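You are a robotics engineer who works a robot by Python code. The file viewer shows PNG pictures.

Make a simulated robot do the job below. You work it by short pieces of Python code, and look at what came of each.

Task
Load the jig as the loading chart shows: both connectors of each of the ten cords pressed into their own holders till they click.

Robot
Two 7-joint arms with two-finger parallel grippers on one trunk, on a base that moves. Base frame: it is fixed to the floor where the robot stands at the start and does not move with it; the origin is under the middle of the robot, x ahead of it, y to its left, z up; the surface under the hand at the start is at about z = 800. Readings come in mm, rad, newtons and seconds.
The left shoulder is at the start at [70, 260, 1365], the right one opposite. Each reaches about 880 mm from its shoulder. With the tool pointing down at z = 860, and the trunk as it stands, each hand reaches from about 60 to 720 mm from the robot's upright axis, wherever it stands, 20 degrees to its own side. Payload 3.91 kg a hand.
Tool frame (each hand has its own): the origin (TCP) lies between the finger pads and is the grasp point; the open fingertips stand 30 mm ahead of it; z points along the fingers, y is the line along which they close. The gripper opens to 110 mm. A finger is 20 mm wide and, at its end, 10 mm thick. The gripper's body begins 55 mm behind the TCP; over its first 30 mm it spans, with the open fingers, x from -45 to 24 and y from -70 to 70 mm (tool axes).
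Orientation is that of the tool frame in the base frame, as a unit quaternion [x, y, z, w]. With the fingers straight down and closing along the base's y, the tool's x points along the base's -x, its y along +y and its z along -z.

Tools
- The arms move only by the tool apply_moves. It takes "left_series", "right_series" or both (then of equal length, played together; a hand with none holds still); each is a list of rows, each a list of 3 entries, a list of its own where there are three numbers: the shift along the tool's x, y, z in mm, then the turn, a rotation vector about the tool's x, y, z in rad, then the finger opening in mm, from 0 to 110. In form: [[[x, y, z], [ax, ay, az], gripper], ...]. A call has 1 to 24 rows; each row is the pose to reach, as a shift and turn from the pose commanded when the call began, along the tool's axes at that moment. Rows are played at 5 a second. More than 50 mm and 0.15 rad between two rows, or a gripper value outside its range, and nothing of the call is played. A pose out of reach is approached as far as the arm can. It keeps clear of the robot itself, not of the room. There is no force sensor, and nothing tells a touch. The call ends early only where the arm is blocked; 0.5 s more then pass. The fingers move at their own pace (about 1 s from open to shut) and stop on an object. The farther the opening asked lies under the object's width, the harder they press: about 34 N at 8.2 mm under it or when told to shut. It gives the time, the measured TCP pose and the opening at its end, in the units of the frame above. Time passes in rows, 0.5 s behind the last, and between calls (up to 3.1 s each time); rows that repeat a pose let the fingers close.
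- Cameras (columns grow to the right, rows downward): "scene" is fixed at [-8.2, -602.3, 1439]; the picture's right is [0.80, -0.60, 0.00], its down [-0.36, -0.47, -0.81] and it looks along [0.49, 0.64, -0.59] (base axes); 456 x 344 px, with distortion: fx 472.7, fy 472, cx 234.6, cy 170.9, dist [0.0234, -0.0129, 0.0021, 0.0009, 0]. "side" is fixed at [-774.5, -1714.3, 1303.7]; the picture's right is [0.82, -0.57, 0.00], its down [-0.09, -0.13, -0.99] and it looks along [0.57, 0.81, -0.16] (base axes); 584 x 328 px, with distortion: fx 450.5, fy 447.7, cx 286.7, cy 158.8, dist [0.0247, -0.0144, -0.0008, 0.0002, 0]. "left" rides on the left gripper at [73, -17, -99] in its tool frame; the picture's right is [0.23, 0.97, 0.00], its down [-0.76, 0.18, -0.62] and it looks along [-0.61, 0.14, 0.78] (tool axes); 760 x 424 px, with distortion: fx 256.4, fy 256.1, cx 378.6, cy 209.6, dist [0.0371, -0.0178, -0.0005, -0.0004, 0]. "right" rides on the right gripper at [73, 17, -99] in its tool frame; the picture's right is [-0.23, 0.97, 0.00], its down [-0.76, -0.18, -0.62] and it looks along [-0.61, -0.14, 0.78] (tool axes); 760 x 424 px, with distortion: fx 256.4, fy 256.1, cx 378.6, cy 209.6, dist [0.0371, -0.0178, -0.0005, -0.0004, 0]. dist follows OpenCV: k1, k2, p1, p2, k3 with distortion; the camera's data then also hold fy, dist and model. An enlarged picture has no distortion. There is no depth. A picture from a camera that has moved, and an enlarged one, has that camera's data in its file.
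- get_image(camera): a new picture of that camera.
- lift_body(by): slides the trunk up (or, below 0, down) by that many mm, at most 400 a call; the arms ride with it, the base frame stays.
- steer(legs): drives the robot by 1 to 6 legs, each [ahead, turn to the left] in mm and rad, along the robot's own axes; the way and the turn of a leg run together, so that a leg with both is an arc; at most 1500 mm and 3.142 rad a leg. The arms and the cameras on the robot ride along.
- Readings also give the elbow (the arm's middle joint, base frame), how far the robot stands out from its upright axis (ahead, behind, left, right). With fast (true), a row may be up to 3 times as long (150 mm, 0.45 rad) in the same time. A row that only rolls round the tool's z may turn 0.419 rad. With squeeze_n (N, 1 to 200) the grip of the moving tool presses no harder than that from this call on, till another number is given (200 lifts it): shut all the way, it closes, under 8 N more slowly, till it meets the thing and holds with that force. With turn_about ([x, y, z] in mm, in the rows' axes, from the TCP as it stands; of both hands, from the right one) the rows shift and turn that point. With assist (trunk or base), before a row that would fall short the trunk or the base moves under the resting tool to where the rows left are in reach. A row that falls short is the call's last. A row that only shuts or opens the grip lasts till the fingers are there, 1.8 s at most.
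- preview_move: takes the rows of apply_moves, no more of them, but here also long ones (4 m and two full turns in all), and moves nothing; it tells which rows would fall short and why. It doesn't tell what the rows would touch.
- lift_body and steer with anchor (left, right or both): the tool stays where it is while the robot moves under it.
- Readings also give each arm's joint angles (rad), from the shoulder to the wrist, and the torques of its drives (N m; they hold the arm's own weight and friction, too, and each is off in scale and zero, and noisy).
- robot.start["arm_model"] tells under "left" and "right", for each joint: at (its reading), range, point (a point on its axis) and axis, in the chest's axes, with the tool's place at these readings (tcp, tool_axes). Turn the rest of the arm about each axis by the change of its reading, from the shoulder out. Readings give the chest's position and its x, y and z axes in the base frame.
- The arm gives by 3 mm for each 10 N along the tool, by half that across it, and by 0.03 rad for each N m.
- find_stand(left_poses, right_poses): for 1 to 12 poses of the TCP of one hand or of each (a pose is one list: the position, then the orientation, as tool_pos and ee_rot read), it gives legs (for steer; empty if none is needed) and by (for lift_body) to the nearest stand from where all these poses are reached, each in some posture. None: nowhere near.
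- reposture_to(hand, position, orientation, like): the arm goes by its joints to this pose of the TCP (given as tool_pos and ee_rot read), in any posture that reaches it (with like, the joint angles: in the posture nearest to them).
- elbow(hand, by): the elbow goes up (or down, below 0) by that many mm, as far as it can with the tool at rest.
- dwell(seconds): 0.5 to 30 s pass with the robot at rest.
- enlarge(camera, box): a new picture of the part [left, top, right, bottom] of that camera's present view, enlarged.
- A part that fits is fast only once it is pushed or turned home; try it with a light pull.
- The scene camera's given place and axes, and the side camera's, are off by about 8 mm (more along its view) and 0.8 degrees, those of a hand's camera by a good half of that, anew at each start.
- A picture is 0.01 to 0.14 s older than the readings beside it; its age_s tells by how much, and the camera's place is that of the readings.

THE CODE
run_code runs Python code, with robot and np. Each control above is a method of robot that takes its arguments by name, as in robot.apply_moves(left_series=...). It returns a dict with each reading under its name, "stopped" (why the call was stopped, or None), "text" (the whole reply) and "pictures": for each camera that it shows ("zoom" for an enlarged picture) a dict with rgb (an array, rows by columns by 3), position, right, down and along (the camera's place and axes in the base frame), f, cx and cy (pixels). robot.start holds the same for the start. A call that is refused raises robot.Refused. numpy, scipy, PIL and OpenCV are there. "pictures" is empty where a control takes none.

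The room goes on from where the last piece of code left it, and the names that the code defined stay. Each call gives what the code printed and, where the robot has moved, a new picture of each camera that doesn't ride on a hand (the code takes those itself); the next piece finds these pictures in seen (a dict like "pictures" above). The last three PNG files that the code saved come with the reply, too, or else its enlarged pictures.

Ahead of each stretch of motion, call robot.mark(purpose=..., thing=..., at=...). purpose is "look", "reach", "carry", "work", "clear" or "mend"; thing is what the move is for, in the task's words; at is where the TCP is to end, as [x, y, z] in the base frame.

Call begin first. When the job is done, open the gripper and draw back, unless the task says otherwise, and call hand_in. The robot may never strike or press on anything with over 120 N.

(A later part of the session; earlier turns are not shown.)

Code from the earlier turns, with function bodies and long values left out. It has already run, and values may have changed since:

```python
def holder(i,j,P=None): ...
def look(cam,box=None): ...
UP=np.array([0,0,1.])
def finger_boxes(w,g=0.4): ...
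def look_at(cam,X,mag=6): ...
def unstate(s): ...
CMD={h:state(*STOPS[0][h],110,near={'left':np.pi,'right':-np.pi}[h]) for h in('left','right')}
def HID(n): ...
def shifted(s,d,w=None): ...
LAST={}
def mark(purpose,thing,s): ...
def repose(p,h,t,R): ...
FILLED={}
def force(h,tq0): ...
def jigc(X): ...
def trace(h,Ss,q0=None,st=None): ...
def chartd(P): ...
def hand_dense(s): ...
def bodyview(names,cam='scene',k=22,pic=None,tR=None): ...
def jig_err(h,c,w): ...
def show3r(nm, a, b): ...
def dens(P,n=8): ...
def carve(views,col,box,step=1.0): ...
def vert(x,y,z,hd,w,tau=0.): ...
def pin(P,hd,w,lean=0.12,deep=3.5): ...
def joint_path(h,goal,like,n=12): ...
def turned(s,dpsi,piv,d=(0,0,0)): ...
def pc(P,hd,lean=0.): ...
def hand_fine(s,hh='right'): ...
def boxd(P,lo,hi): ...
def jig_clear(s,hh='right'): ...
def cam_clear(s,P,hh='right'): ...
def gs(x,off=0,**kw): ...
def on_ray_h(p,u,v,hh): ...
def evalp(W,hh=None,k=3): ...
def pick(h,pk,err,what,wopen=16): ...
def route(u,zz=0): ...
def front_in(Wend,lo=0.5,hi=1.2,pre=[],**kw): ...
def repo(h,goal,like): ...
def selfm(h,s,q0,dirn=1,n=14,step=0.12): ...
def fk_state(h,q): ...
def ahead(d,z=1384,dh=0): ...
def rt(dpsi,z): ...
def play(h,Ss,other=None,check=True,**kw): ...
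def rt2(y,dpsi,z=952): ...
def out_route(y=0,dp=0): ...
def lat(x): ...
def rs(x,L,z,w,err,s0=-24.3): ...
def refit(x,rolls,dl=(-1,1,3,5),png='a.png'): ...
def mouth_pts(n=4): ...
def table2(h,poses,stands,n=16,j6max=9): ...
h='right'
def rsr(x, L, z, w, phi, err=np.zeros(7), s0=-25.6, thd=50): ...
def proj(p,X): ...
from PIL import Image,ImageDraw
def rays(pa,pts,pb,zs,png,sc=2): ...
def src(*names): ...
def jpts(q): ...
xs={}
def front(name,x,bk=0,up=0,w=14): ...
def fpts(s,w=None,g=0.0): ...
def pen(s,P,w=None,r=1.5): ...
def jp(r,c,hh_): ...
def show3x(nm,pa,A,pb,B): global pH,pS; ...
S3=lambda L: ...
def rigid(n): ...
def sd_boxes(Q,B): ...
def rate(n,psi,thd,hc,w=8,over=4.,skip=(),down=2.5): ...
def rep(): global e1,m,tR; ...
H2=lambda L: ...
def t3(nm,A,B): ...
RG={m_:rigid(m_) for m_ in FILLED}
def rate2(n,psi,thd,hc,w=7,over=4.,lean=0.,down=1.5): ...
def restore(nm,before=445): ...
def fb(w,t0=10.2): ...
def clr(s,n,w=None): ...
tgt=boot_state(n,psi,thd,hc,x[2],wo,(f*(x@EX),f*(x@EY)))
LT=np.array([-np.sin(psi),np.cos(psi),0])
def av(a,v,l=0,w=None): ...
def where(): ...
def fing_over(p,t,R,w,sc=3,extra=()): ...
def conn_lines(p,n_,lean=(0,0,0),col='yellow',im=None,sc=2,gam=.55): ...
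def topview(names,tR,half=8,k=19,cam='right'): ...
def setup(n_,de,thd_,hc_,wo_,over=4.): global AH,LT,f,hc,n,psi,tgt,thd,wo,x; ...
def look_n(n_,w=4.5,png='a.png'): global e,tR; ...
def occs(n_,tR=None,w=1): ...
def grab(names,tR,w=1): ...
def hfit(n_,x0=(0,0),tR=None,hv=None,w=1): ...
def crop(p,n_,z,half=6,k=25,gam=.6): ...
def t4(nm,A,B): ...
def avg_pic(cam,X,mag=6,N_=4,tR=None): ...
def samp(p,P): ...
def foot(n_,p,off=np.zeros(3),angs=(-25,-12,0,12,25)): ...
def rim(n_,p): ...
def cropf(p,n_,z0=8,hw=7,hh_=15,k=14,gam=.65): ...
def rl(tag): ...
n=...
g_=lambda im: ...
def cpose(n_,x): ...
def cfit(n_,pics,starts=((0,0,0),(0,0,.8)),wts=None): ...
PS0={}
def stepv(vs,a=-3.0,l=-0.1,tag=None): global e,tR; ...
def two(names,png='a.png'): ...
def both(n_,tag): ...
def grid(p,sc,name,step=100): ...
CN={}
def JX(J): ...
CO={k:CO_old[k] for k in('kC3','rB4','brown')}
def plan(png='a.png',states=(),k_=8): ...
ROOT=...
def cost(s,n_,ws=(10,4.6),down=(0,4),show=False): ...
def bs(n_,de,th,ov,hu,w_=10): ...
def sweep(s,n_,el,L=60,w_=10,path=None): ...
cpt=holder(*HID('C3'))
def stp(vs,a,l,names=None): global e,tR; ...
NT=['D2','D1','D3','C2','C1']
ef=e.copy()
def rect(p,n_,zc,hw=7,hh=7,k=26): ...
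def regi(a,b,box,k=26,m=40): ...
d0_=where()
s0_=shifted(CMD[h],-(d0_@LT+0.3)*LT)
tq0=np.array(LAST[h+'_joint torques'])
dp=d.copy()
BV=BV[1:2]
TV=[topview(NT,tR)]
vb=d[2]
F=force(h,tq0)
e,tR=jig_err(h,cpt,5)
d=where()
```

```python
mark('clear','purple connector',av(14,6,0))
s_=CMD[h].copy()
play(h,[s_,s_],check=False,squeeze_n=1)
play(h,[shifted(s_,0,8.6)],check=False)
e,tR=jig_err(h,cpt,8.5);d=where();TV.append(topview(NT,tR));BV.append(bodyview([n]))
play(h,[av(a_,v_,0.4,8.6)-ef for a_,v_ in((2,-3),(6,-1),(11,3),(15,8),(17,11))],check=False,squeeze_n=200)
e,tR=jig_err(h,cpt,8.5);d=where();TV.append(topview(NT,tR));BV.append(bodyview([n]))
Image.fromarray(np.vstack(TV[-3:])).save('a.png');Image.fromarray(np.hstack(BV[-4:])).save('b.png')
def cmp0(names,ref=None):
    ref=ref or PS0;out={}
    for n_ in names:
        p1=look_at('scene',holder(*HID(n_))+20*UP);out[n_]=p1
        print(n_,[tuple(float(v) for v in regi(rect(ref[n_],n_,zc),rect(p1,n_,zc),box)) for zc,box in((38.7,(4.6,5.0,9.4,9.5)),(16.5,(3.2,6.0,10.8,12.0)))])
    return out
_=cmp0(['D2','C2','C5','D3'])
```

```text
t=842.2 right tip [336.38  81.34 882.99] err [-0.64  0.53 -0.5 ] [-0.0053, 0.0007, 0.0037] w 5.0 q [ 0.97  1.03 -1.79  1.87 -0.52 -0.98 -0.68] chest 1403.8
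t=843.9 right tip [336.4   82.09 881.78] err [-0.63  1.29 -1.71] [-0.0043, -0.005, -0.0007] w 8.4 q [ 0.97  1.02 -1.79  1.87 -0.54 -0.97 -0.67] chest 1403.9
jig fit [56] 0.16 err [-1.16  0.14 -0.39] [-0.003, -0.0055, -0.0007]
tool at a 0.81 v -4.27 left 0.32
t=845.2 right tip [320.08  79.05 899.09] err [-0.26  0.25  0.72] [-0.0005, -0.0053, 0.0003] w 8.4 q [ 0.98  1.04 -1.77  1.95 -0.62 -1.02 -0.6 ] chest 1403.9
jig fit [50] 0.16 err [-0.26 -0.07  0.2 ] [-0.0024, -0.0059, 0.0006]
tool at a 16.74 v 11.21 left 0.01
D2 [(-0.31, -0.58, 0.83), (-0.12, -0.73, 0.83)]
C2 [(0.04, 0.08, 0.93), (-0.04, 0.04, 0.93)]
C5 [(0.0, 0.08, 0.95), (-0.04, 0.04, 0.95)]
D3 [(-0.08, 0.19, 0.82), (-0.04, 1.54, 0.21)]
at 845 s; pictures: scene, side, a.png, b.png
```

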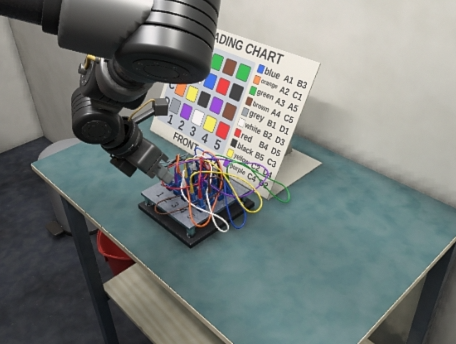

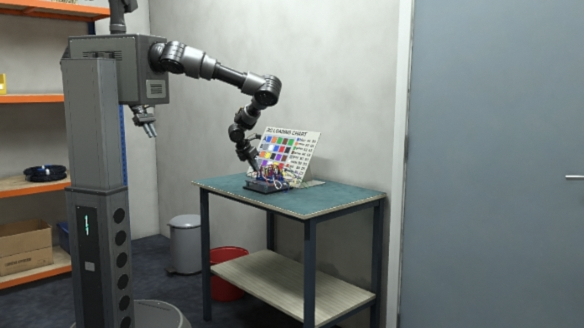

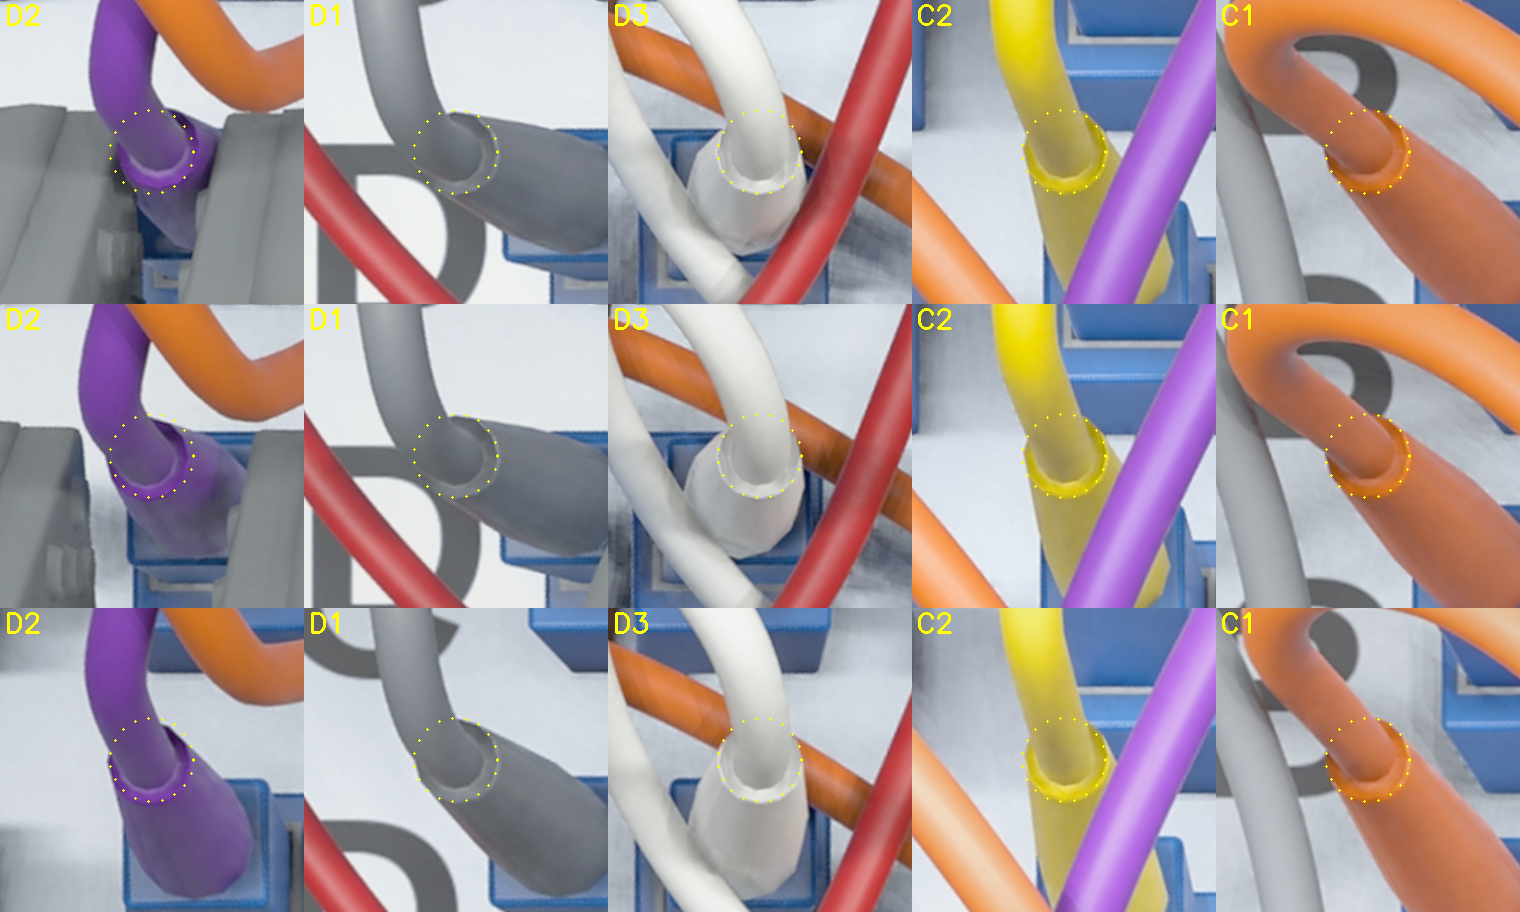

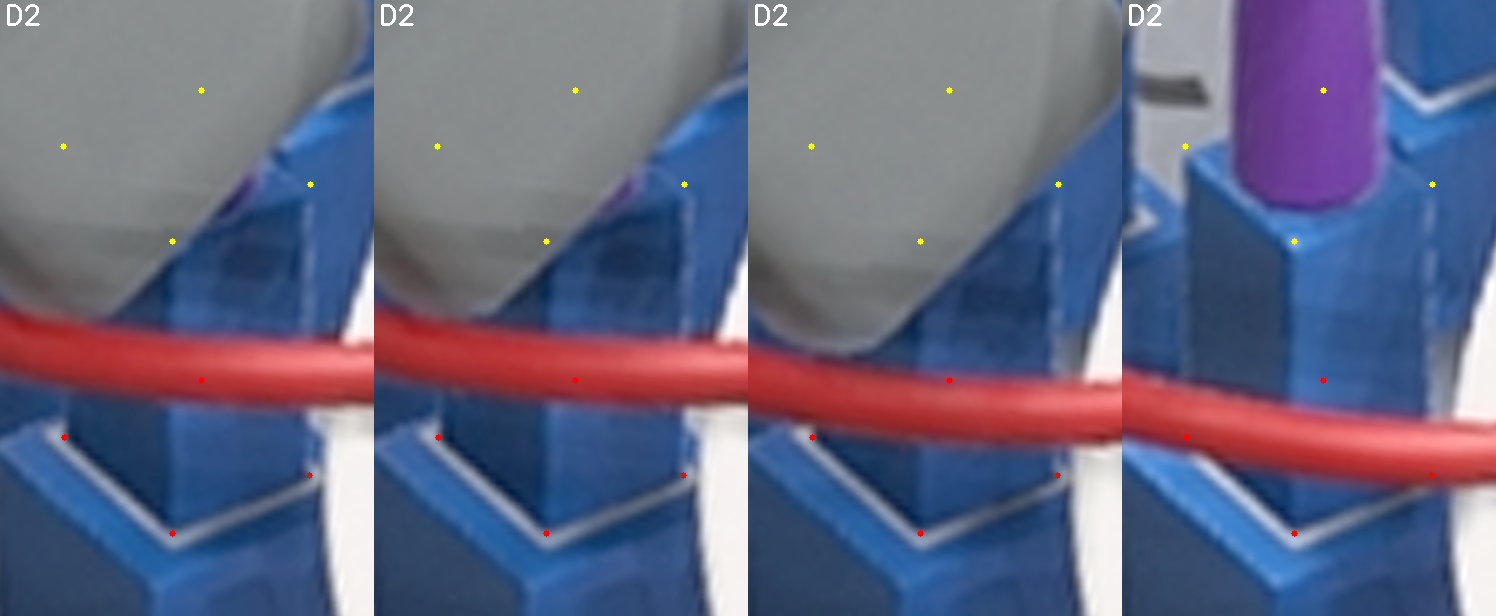

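```python
PSL={'D2':_['D2']}
pH4=repose(look('right',[255,0,505,140]),h,*tR);grid(pH4,2,'a.png')
pH5=repose(look('right',[185,20,435,160]),h,*tR);grid(pH5,2,'b.png')
pS4=look('scene',[130,135,230,210]);grid(pS4,3,'c.png')
print(pH4['position'],jigc(pH4['position']))
```

```text
[ 312.27   60.29 1040.11] [[  4.32   2.71 181.5 ]]
at 845 s; pictures: a.png, b.png, c.png
```

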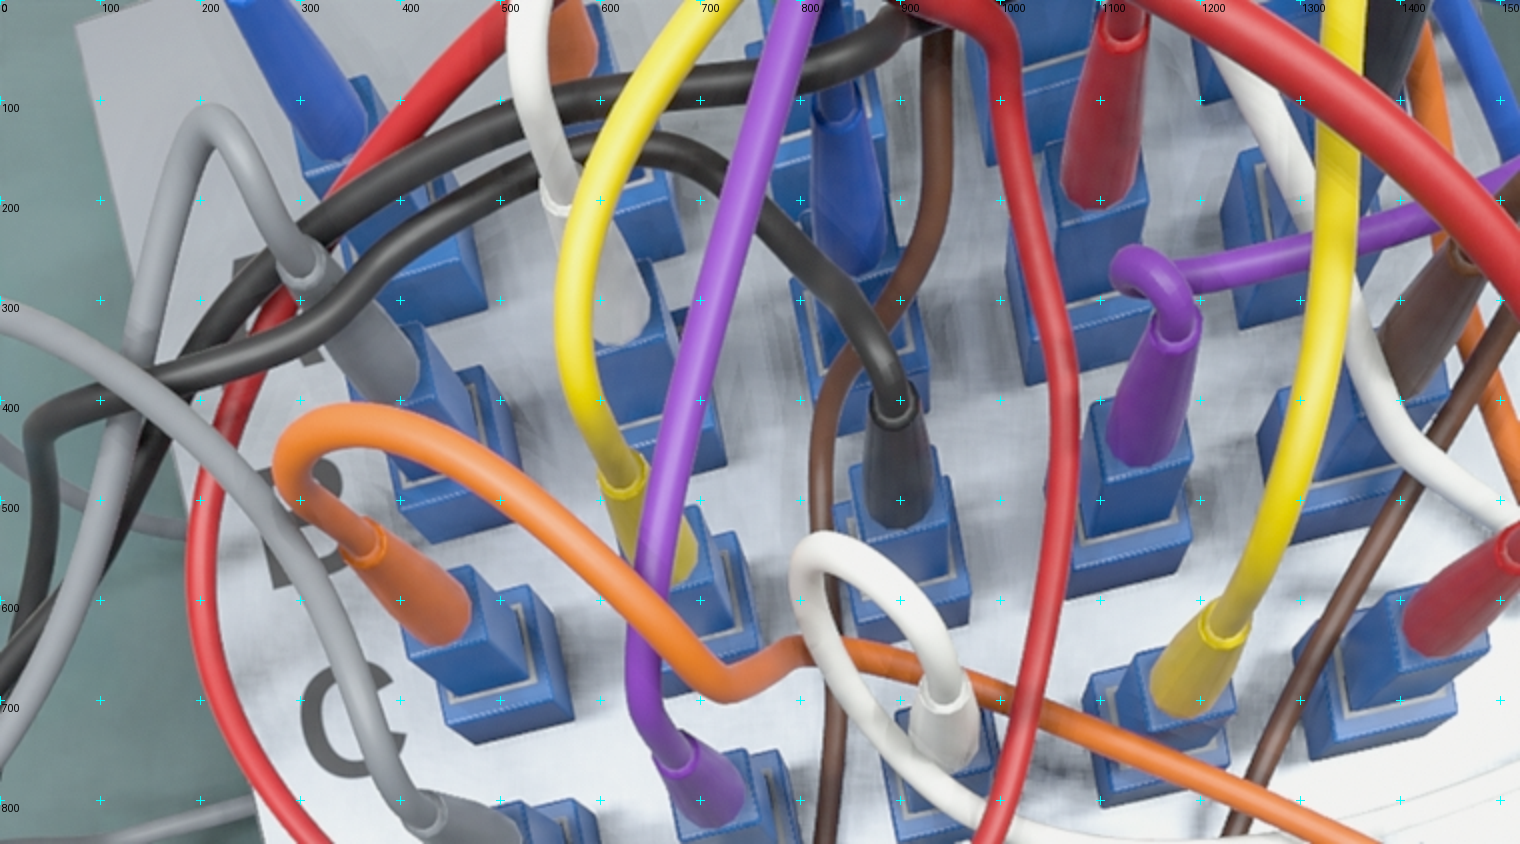

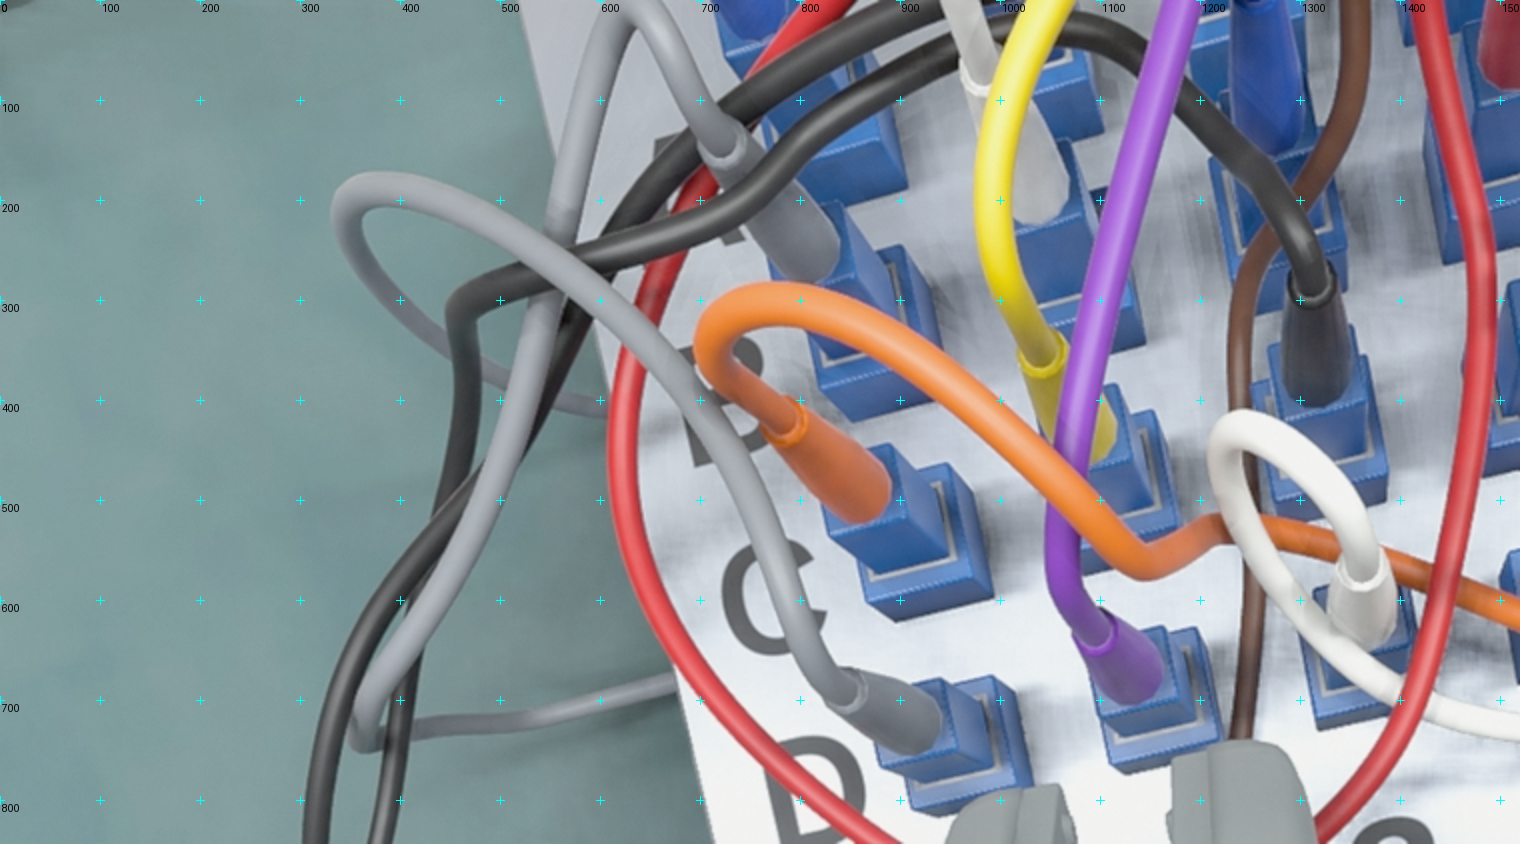

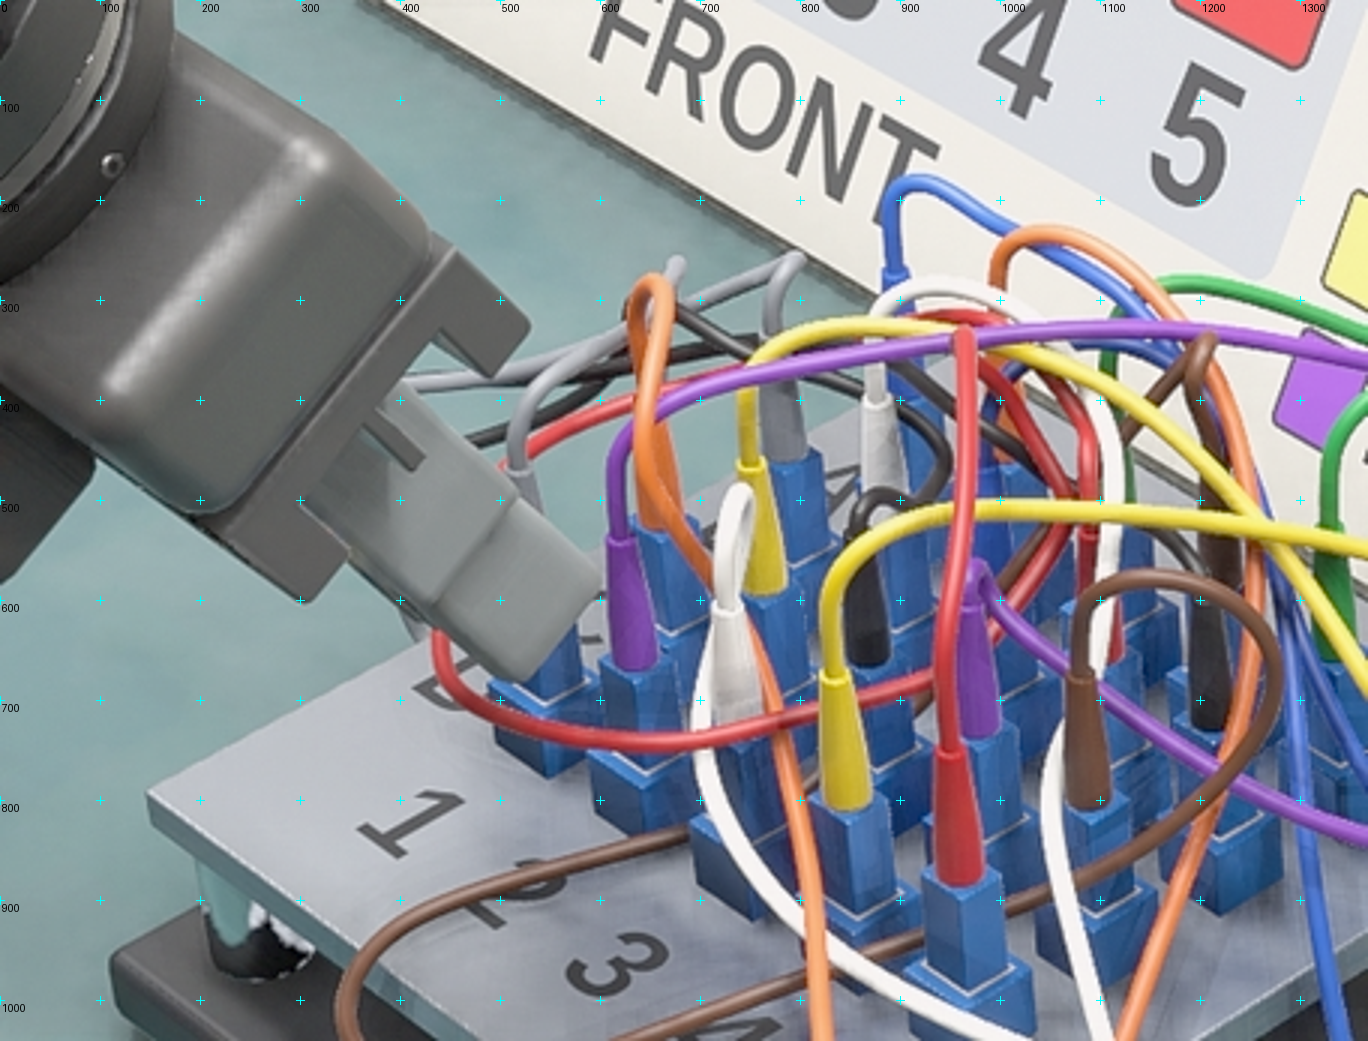

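```python
pH,pS=pH5,pS4
CN['oC1n']=show3r('oC1',[(788,422),(735,385),(712,345),(735,308),(790,297),(870,325),(960,390),(1040,460),(1100,530),(1145,565),(1190,545),(1225,528),(1300,538)],[(650,415),(640,350),(637,310),(643,287),(655,283),(664,305),(657,360),(647,420),(648,470),(665,515),(700,565),(740,620),(765,670),(785,740)])
CN['gD1']=show3r('gD1',[(848,690),(805,630),(775,545),(720,430),(640,330),(550,255),(460,200),(390,186),(345,215),(375,285),(450,355),(510,385)],[(518,470),(520,430),(540,390),(580,350),(625,325),(660,300),(675,270),(678,262)])
CN['gB1']=show3r('gB1',[(722,148),(680,70),(635,15),(600,60),(570,180),(540,320),(505,450),(450,570),(390,670),(362,730)],[(778,335),(773,300),(783,272),(797,260),(760,272),(700,300),(620,345),(550,370),(480,380),(410,383),(330,390)])
CN['kC3']=show3r('kC3',[(1312,285),(1300,235),(1255,170),(1190,100),(1130,45),(1060,25),(970,45),(880,85),(800,145),(730,205),(650,235),(560,262),(480,290),(460,330),(465,430),(445,510)],[(860,555),(858,520),(875,495),(910,500),(935,485),(945,455),(925,420),(860,385),(790,360),(740,345),(690,315),(645,300),(630,315),(620,360),(590,395),(530,420),(470,442)])
CN['rB4n']=show3r('rB4',[(840,10),(770,65),(700,175),(655,280),(625,400),(622,500),(655,610),(720,710),(800,780),(880,835)],[(940,315),(880,330),(800,360),(740,375),(680,390),(620,405),(560,430),(510,465),(470,520),(443,600),(442,665),(470,710),(540,735)])
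pH=pH4
CN['kB5n']=show3r('kB5',[(930,20),(850,62),(740,78),(620,92),(520,115),(420,165),(330,215),(250,280),(190,370),(140,480),(90,570)],[(1080,510),(1020,455),(950,405),(900,375),(850,360),(790,345),(750,343),(690,352),(620,365),(540,378),(420,390)])
CN['yC2n']=show3r('yC2',[(622,478),(590,420),(572,330),(585,230),(620,150),(680,60),(725,10)],[(750,465),(747,400),(755,365),(790,340),(850,327),(930,328),(1000,345),(1060,370)])
CN['pD2n']=show3r('pD2',[(678,758),(648,715),(642,650),(660,520),(700,350),(750,170),(795,15)],[(620,540),(618,470),(635,430),(680,400),(760,375),(860,352),(960,338),(1080,328)])
CN['wB2n']=show3r('wB2',[(560,195),(535,120),(527,50),(527,5)],[(877,400),(876,330),(890,303),(920,288),(960,286)])
```

```text
oC1 [[2.02, 1.03, 39.41, 0.09], [1.99, 0.97, 47.78, 0.04], [2.0, 1.04, 56.43, 0.02], [2.01, 1.2, 61.55, 0.02], [2.1, 1.43, 65.82, 0.95], [2.28, 1.67, 68.26, 0.23], [2.47, 1.87, 64.7, 0.07], [2.68, 2.05, 61.41, 0.06], [2.84, 2.16, 54.3, 0.01], [2.91, 2.25, 47.14, 0.59], [2.77, 2.4, 36.47, 0.0], [2.65, 2.53, 28.43, 0.11], [2.76, 2.8, 28.84, 0.05]]
gD1 [[3.03, 1.05, 40.75, 0.1], [2.86, 1.03, 48.28, 0.04], [2.61, 1.04, 52.36, 0.03], [2.19, 0.93, 51.72, 0.04], [1.72, 0.67, 47.3, 0.04], [1.24, 0.29, 40.18, 2.98], [0.77, -0.17, 31.76, 6.22], [0.43, -0.62, 23.02, 6.52], [0.29, -1.04, 14.51, 3.18], [0.66, -0.93, 16.95, 3.01], [1.23, -0.45, 27.28, 7.87], [1.55, -0.09, 34.85, 9.15]]
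gB1 [[0.99, 0.99, 37.46, 0.92], [0.92, 1.01, 46.73, 0.05], [0.71, 0.9, 46.84, 0.01], [0.75, 0.7, 44.09, 0.07], [0.99, 0.41, 39.19, 0.0], [1.28, 0.04, 31.53, 0.13], [1.6, -0.36, 24.93, 0.1], [1.96, -0.82, 20.84, 0.0], [2.28, -1.25, 18.97, 0.07], [2.49, -1.47, 18.2, 0.08]]
kC3 [[2.0, 3.01, 37.24, 0.04], [1.9, 2.99, 41.74, 0.06], [1.58, 2.89, 37.8, 0.05], [1.18, 2.71, 32.81, 0.02], [0.93, 2.53, 32.46, 0.04], [0.82, 2.29, 33.4, 0.03], [0.83, 1.96, 34.63, 0.07], [0.89, 1.6, 35.36, 0.06], [1.06, 1.28, 37.4, 0.08], [1.21, 0.98, 38.5, 0.11], [1.26, 0.67, 39.44, 0.01], [1.22, 0.27, 37.43, 0.06], [1.15, -0.14, 33.26, 0.04], [1.08, -0.45, 24.02, 0.06], [1.17, -0.88, 7.42, 0.06], [1.41, -1.17, 2.7, 0.17]]
rB4 [[0.75, 1.56, 41.35, 0.16], [0.7, 1.2, 34.77, 0.06], [0.84, 0.76, 27.92, 0.11], [1.11, 0.43, 24.41, 0.07], [1.5, 0.16, 22.57, 0.01], [1.87, 0.03, 21.59, 0.09], [2.34, 0.06, 21.22, 0.12], [2.79, 0.22, 19.87, 0.04], [3.16, 0.51, 20.41, 0.05], [3.48, 0.83, 22.61, 0.01]]
kB5 [[0.81, 3.37, 38.32, 0.4], [1.07, 3.06, 46.51, 0.19], [0.98, 2.69, 44.9, 0.04], [0.79, 2.28, 39.8, 0.04], [0.71, 1.9, 37.66, 0.0], [0.72, 1.49, 35.64, 0.03], [0.74, 1.09, 33.31, 0.01], [0.85, 0.71, 31.66, 0.05], [1.04, 0.35, 28.84, 0.08], [1.33, -0.01, 25.91, 0.04], [1.56, -0.38, 22.49, 0.11]]
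yC2 [[2.02, 2.0, 38.65, 0.26], [1.96, 1.98, 48.28, 0.04], [1.82, 2.03, 55.79, 0.03], [1.59, 2.14, 57.95, 0.06], [1.43, 2.3, 59.26, 0.01], [1.25, 2.53, 59.93, 0.02], [1.17, 2.69, 60.73, 0.03]]
pD2 [[3.02, 1.99, 37.69, 0.23], [2.95, 1.97, 48.19, 0.04], [2.82, 2.04, 55.47, 0.02], [2.5, 2.2, 59.1, 0.02], [2.07, 2.42, 60.78, 0.1], [1.64, 2.67, 61.76, 0.06], [1.26, 2.89, 61.49, 0.06]]
wB2 [[1.0, 1.98, 37.53, 0.45], [0.97, 2.0, 46.76, 0.02], [0.92, 2.05, 53.14, 0.0], [0.84, 2.09, 55.12, 0.02]]
at 845 s; pictures: none, as the robot has not moved
```

```python
CO['orange']=np.vstack([CN['oC1n'][:-1],CN['oC1'][3:]]);ROOT['orange']=0
CO['gD1']=np.vstack([CN['gD1'][:5],JX([[1.25,0.28,42],[0.8,-0.2,33],[0.45,-0.7,20]])]);ROOT['gD1']=0
CO['gB1']=np.vstack([JX([[1,1,39]]),CN['gB1'][1:]]);ROOT['gB1']=0
CO['kC3']=np.vstack([JX([[2,3,39]]),CN['kC3'][1:]])
CO['kB5']=np.vstack([CO['kB5'],JX([[0.9,3.0,43],[0.88,2.68,42]]),CN['kB5n'][3:]])
CO['rB4']=np.vstack([CO['rB4'][:6],CN['rB4n']])
CO['rD5']=np.vstack([CO['rD5'][:-4],JX([[3.7,2.4,19],[3.75,1.7,19],[3.6,1.1,21]])])
CO['yC2']=np.vstack([CN['yC2n'],CN['yC2'][6:]]);CO['pD2']=np.vstack([CN['pD2n'],CN['pD2'][6:]])
CD={k:dens(P,12) for k,P in CO.items()};AL={k:ROOT[k]+np.r_[0,np.cumsum(np.linalg.norm(np.diff(P,axis=0),axis=1))] for k,P in CD.items()}
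def plan(png='a.png',states=(),k_=7):
    im=Image.new('RGB',(215*k_,150*k_),'white');d=ImageDraw.Draw(im)
    cl={'w':'#bbb','o':'orange','p':'purple','y':'#cc0','k':'black','r':'red','g':'#567','G':'green'};colr=lambda k:'brown' if k in('brown','bC5') else 'blue' if k[0]=='b' else cl[k[0]]
    px=lambda J:((J[1]*24+35)*k_,(J[0]*24+35)*k_)
    for n_ in FILLED:
        r,c=HID(n_);u,v=px((r,c+1));d.ellipse([u-2.5*k_,v-2.5*k_,u+2.5*k_,v+2.5*k_],fill='cyan');d.text((u+18,v+14),n_,fill='teal',font_size=17)
    for k,P in CO.items():
        J=jigc(P);d.line([px(j) for j in J],fill=colr(k),width=4)
        for j in J: u,v=px(j);d.text((u+4,v),'%.0f'%j[2],fill=colr(k),font_size=15)
    for s in states:
        t,R=unstate(s)
        for lo,hi in finger_boxes(s[6],0)[:4]:
            P=np.array([[a,b,c] for a in(lo[0],hi[0]) for b in(lo[1],hi[1]) for c in(max(lo[2],-25),hi[2])])@R.T+t;J=jigc(P)
            for i in range(8):
                for k in(1,2,4):
                    if i<i^k: d.line([px(J[i]),px(J[i^k])],fill='green',width=1)
    im.save(png)
plan()
def near_pts(n_,R_=75):
    H=holder(*HID(n_))+40*UP;P=np.vstack(list(CD.values()));K=np.concatenate([[k]*len(v) for k,v in CD.items()]);A=np.concatenate([AL[k] for k in CD]);i=np.linalg.norm(P-H,axis=1)<R_
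    G=np.vstack([RG[m] for m in FILLED if m!=n_ and np.abs(np.subtract(HID(m),HID(n_))).max()<=2]);return P[i],K[i],A[i],G
def cost2(s,n_,el,NP,show=False,wop=9.,wov=12.5,L=56):
    P,K,A,G=NP;t,R=unstate(s);Ah=-np.array([np.cos(s[3]),np.sin(s[3]),0]);u=np.cos(el)*Ah+np.sin(el)*UP
    pen=np.zeros(len(P));rg=99
    for dd,w_ in [(-3*UP,4.2),(0*UP,4.2),(-2.5*UP,wov)]+[(k*u,wop) for k in np.arange(0,L,4.)]:
        B=fb(w_);pen=np.maximum(pen,1.5-sd_boxes((P-t-dd)@R,B));rg=min(rg,sd_boxes((G-t-dd)@R,B).min())
    out={}
    for k in set(K[pen>0]):
        i=(K==k);c=pen[i]*(1+(pen[i]/4)**2)/((A[i]+8)/30)**1.5;j=c.argmax();out[str(k)]=(round(float(c[j]),1),round(float(pen[i][j]),1),int(A[i][j]))
    tot=sum(v[0] for v in out.values())+10*max(0,1.5-rg)
    return (round(tot,1),out,round(float(rg),1)) if show else tot
def search(n_,des=np.arange(-3.1,3.1,0.2),ths=(5,15,25,35,45,55),top=6):
    xs[n_]=np.array([0,0,0.5]);NP=near_pts(n_);res=[]
    for de in des:
        for th in ths:
            for ov in(3.6,5.5):
                s=bs(n_,de,th,ov,33.5)
                for el in {90-th,min(90-th,35),8}: res.append((cost2(s,n_,np.radians(el),NP),de,th,ov,el,s))
    res.sort(key=lambda r:r[0]);seen_=set()
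    for r in res:
        if round(r[1],2) in seen_: continue
        seen_.add(round(r[1],2));print(n_,np.round(r[:5],2).tolist(),*cost2(r[5],n_,np.radians(r[4]),NP,show=True)[1:])
        if len(seen_)>=top: break
    return res
import time;t0_=time.time();RS={'C2':search('C2',ths=(5,20,35,50))};print(time.time()-t0_)
```

```text
C2 [8.7, -1.5, 20.0, 5.5, 70.0] {'orange': (5.1, 4.3, 36), 'yC2': (1.9, 1.0, 11), 'gD1': (1.7, 1.1, 15)} 3.0
C2 [13.2, 2.7, 5.0, 5.5, 85.0] {'kC3': (1.3, 0.5, 8), 'yC2': (0.8, 0.6, 17), 'pD2': (11.1, 6.3, 38)} 2.7
C2 [14.8, 2.9, 5.0, 5.5, 85.0] {'kC3': (0.3, 0.2, 14), 'yC2': (3.6, 3.2, 30), 'pD2': (10.9, 6.6, 43)} 4.3
C2 [15.3, -1.7, 20.0, 5.5, 70.0] {'orange': (7.8, 5.0, 34), 'yC2': (2.3, 1.2, 12), 'gD1': (5.2, 2.6, 16)} 2.8
C2 [18.8, -1.3, 20.0, 5.5, 70.0] {'orange': (16.9, 5.3, 18), 'yC2': (1.6, 0.8, 11), 'pD2': (0.3, 0.3, 21)} 2.3
C2 [19.5, -0.1, 20.0, 5.5, 70.0] {'white': (0.5, 0.6, 27), 'orange': (4.1, 4.2, 41), 'pD2': (13.9, 6.1, 30), 'gD1': (1.0, 0.7, 15)} 2.9
49.42645287513733
at 845 s; pictures: a.png
```

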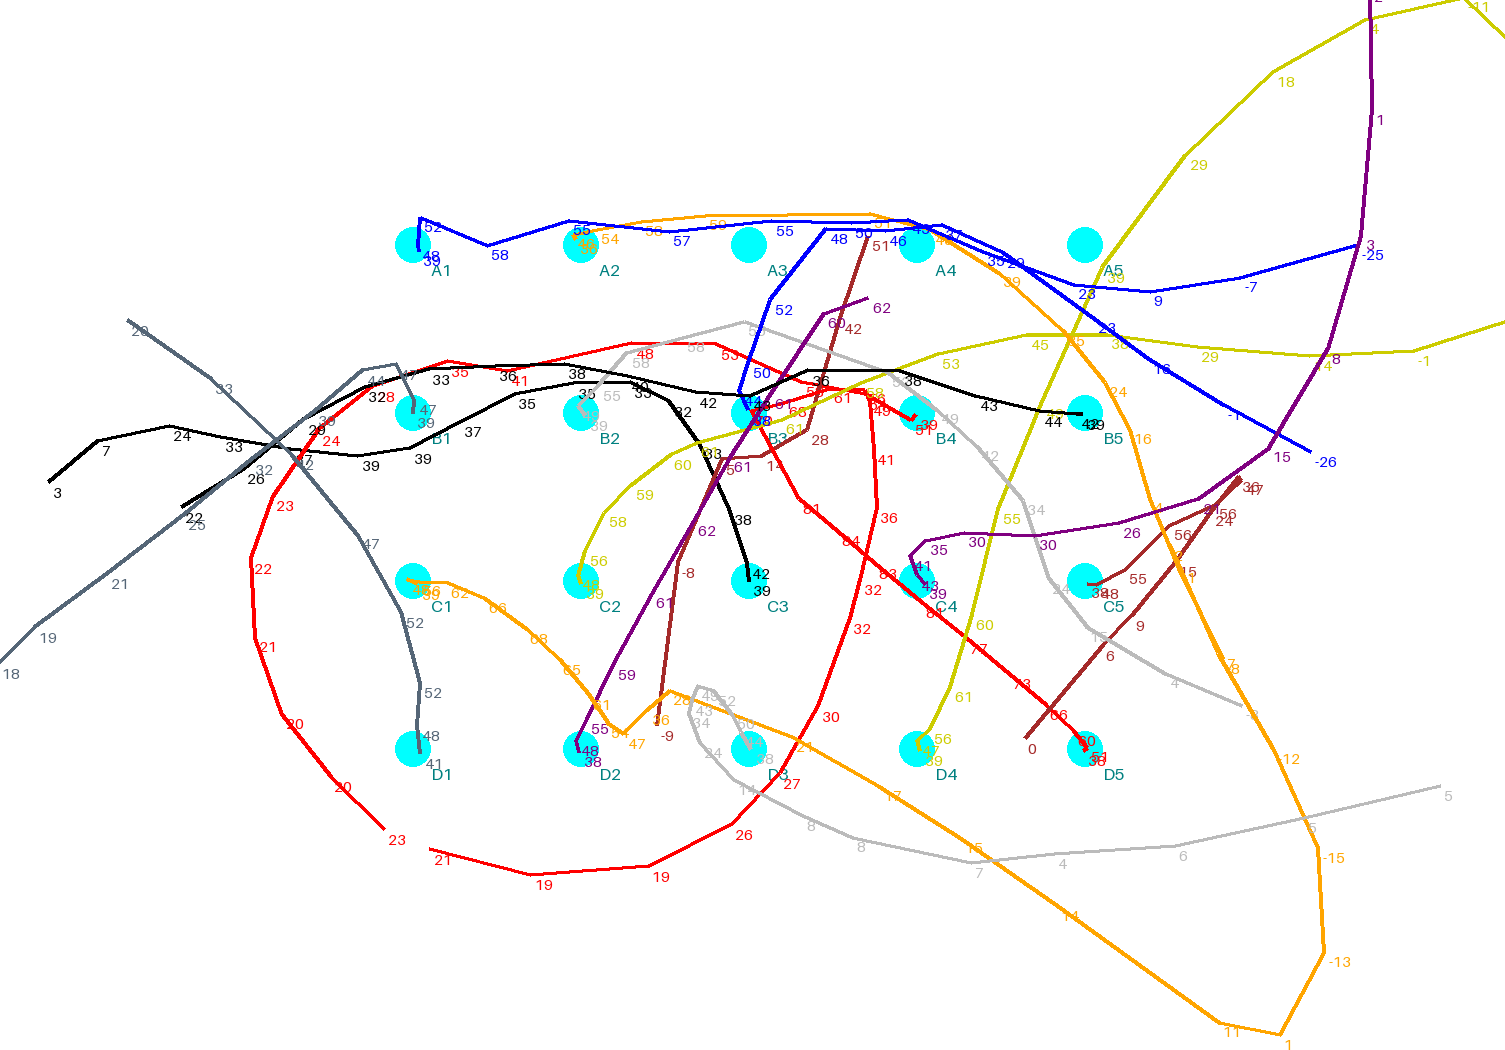

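```python
import datetime;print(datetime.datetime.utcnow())
RS['C1']=search('C1',des=np.arange(-1.9,0.5,0.2),ths=(20,32,45,57),top=5)
RS['B1']=search('B1',des=np.arange(-3.1,0.1,0.25),ths=(10,25,40,55),top=6)
for n_,de,th in(('C2',-1.5,20),('C1',-1.2,50),('B1',-1.5,45),('B1',-2.4,40),('D1',-0.8,35)):
    s=bs(n_,de,th,4,33.5);T=trace(h,[CMD[h]+(s-CMD[h])*u for u in np.linspace(0,1,25)]);print(n_,de,th,np.round(T[-1],2),'maxerr',T[:,7].max().round(2),'dq',np.abs(np.diff(T[:,:7],axis=0)).max().round(2),'chart %.0f'%chartd(hand_dense(s)))
```

```text
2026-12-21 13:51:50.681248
C1 [0.1, -1.1, 45.0, 3.6, 35.0] {'rB4': (0.1, 0.9, 128)} 1.8
C1 [0.3, -1.3, 57.0, 5.5, 33.0] {'rB4': (0.2, 1.7, 124), 'gD1': (0.1, 0.2, 47)} 2.9
C1 [2.3, -1.5, 57.0, 3.6, 33.0] {'kB5': (0.1, 0.9, 135), 'rB4': (0.4, 2.6, 120), 'gB1': (1.1, 2.2, 49), 'gD1': (0.7, 1.5, 48)} 3.7
C1 [8.3, -1.7, 57.0, 3.6, 33.0] {'gB1': (4.2, 4.4, 45), 'kC3': (0.7, 3.0, 102), 'kB5': (0.4, 2.5, 130), 'gD1': (2.5, 3.7, 49), 'rB4': (0.5, 2.7, 116)} 3.2
C1 [10.2, -0.1, 20.0, 5.5, 70.0] {'orange': (2.3, 3.3, 45), 'gD1': (7.9, 2.2, 7)} 2.9
B1 [16.5, -1.35, 55.0, 3.6, 35.0] {'gB1': (6.7, 4.0, 25), 'kC3': (1.4, 3.7, 78), 'kB5': (1.5, 4.7, 107), 'gD1': (5.2, 6.1, 67), 'rB4': (1.7, 4.7, 96)} 2.5
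B1 [21.7, -0.1, 10.0, 3.6, 80.0] {'gB1': (7.0, 4.3, 28), 'kC3': (4.7, 6.5, 79), 'kB5': (0.3, 2.1, 112), 'gD1': (9.7, 6.6, 47), 'rB4': (0.0, 0.1, 96)} 3.6
B1 [23.9, -1.6, 55.0, 3.6, 35.0] {'gB1': (10.8, 6.5, 42), 'kC3': (3.2, 5.6, 82), 'kB5': (1.4, 4.6, 106), 'gD1': (7.0, 6.2, 54), 'rB4': (1.5, 4.4, 95)} 4.4
B1 [26.3, -2.1, 10.0, 5.5, 80.0] {'gB1': (13.5, 4.0, 13), 'kC3': (4.9, 6.4, 76), 'kB5': (2.0, 5.2, 100), 'gD1': (3.0, 4.4, 57), 'rB4': (2.9, 5.6, 88)} 1.6
B1 [28.8, -1.1, 55.0, 3.6, 8.0] {'gB1': (14.2, 6.0, 29), 'kC3': (3.6, 6.5, 96), 'kB5': (2.3, 5.9, 112), 'gD1': (6.6, 6.4, 61), 'rB4': (2.1, 5.3, 100)} 1.8
B1 [29.5, -1.85, 40.0, 3.6, 8.0] {'gB1': (14.3, 6.6, 34), 'kC3': (4.2, 6.5, 87), 'kB5': (1.6, 5.3, 123), 'gD1': (7.5, 6.3, 53), 'rB4': (1.9, 4.8, 93)} 3.7
C2 -1.5 20 [ 1.12  0.64 -1.58  1.19 -1.47 -0.44  0.97  0.  ] maxerr 0.0 dq 0.15 chart 130
C1 -1.2 50 [ 1.23  0.14 -2.37  0.97 -1.47 -0.27  1.16  0.  ] maxerr 0.0 dq 0.19 chart 133
B1 -1.5 45 [ 1.11 -0.02 -2.54  0.25 -1.43  0.22  0.87  0.  ] maxerr 0.0 dq 0.35 chart 90
B1 -2.4 40 [ 1.32  0.2  -2.57  0.67 -1.19  0.89  1.79  0.36] maxerr 0.36 dq 0.44 chart 47
Traceback (most recent call last):
  File "code611", line 5, in <module>
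    s=bs(n_,de,th,4,33.5);T=trace(h,[CMD[h]+(s-CMD[h])*u for u in np.linspace(0,1,25)]);print(n_,de,th,np.round(T[-1],2),'maxerr',T[:,7].max().round(2),'dq',np.abs(np.diff(T[:,:7],axis=0)).max().round(2),'chart %.0f'%chartd(hand_dense(s)))
  File "code577", line 2, in bs
    x_=xs[n_];return boot_state(n_,0.13+de,th,hu-ov*np.tan(np.radians(th)),x_[2],w_,(.85*x_@EX,.85*x_@EY),over=ov)
       ~~^^^^
KeyError: 'D1'
at 845 s; pictures: none, as the robot has not moved
```

```python
for n in ['setup','av','where','stp','bs','jig_err','flow','play','shifted','back','evalp','mark','force']:
    try: src(n)
    except Exception as ex: print(n,ex)
    print('-----')
```

```text
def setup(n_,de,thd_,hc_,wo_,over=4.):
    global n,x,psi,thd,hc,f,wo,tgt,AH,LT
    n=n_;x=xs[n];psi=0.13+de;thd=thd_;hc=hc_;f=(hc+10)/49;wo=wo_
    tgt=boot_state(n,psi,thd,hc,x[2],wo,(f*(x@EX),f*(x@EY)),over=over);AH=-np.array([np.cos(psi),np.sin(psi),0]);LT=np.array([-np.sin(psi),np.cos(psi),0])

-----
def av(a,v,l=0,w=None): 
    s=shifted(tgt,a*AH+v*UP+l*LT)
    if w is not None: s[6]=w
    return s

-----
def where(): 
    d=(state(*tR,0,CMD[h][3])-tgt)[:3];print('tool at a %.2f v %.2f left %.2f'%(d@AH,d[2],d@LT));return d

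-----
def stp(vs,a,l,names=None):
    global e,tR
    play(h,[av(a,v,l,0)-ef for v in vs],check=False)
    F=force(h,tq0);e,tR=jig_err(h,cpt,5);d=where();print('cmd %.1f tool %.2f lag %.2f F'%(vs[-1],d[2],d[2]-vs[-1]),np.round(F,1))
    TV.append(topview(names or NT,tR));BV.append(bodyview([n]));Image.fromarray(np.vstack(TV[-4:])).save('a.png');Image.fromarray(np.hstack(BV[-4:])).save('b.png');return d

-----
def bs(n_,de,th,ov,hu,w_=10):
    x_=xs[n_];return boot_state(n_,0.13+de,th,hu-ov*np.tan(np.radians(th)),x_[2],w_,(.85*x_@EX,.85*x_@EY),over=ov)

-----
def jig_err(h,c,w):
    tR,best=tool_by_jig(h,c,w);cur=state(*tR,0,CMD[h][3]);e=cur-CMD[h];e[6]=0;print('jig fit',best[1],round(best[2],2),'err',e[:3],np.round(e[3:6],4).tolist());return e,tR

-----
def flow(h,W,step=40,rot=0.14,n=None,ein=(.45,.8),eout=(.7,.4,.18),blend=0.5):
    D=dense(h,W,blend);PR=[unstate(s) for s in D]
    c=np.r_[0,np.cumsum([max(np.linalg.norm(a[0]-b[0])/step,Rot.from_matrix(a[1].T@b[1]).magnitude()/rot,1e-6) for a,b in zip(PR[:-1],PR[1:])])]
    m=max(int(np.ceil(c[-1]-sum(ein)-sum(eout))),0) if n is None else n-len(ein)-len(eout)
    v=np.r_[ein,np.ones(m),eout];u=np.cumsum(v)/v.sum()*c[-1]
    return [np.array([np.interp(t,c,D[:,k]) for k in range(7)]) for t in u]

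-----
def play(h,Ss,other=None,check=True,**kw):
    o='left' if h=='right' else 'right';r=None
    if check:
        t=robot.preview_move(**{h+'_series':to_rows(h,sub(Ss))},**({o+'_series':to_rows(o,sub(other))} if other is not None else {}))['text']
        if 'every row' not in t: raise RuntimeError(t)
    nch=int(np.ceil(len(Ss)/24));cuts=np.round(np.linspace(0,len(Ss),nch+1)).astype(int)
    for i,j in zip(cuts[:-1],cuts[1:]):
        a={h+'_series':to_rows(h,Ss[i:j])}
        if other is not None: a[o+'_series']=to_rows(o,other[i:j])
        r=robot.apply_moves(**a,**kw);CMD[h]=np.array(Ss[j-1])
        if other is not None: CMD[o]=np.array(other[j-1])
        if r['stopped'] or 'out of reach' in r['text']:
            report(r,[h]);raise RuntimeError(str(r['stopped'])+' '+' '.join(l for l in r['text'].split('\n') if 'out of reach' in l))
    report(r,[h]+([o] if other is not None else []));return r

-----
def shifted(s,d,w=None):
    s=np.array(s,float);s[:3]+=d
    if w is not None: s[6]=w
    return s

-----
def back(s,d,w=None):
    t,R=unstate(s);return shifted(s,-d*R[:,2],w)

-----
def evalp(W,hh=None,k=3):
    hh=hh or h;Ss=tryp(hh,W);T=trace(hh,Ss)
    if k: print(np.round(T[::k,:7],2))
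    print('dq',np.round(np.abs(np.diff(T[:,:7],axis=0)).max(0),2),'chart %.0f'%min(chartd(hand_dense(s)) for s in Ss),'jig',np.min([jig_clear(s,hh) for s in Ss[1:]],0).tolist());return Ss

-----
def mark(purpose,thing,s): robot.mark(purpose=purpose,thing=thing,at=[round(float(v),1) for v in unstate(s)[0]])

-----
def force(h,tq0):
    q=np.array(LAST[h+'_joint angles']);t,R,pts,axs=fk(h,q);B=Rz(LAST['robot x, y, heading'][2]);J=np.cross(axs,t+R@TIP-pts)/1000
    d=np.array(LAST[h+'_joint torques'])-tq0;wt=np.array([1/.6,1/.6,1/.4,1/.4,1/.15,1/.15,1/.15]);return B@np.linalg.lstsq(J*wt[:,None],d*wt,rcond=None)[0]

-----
at 845 s; pictures: none, as the robot has not moved
```

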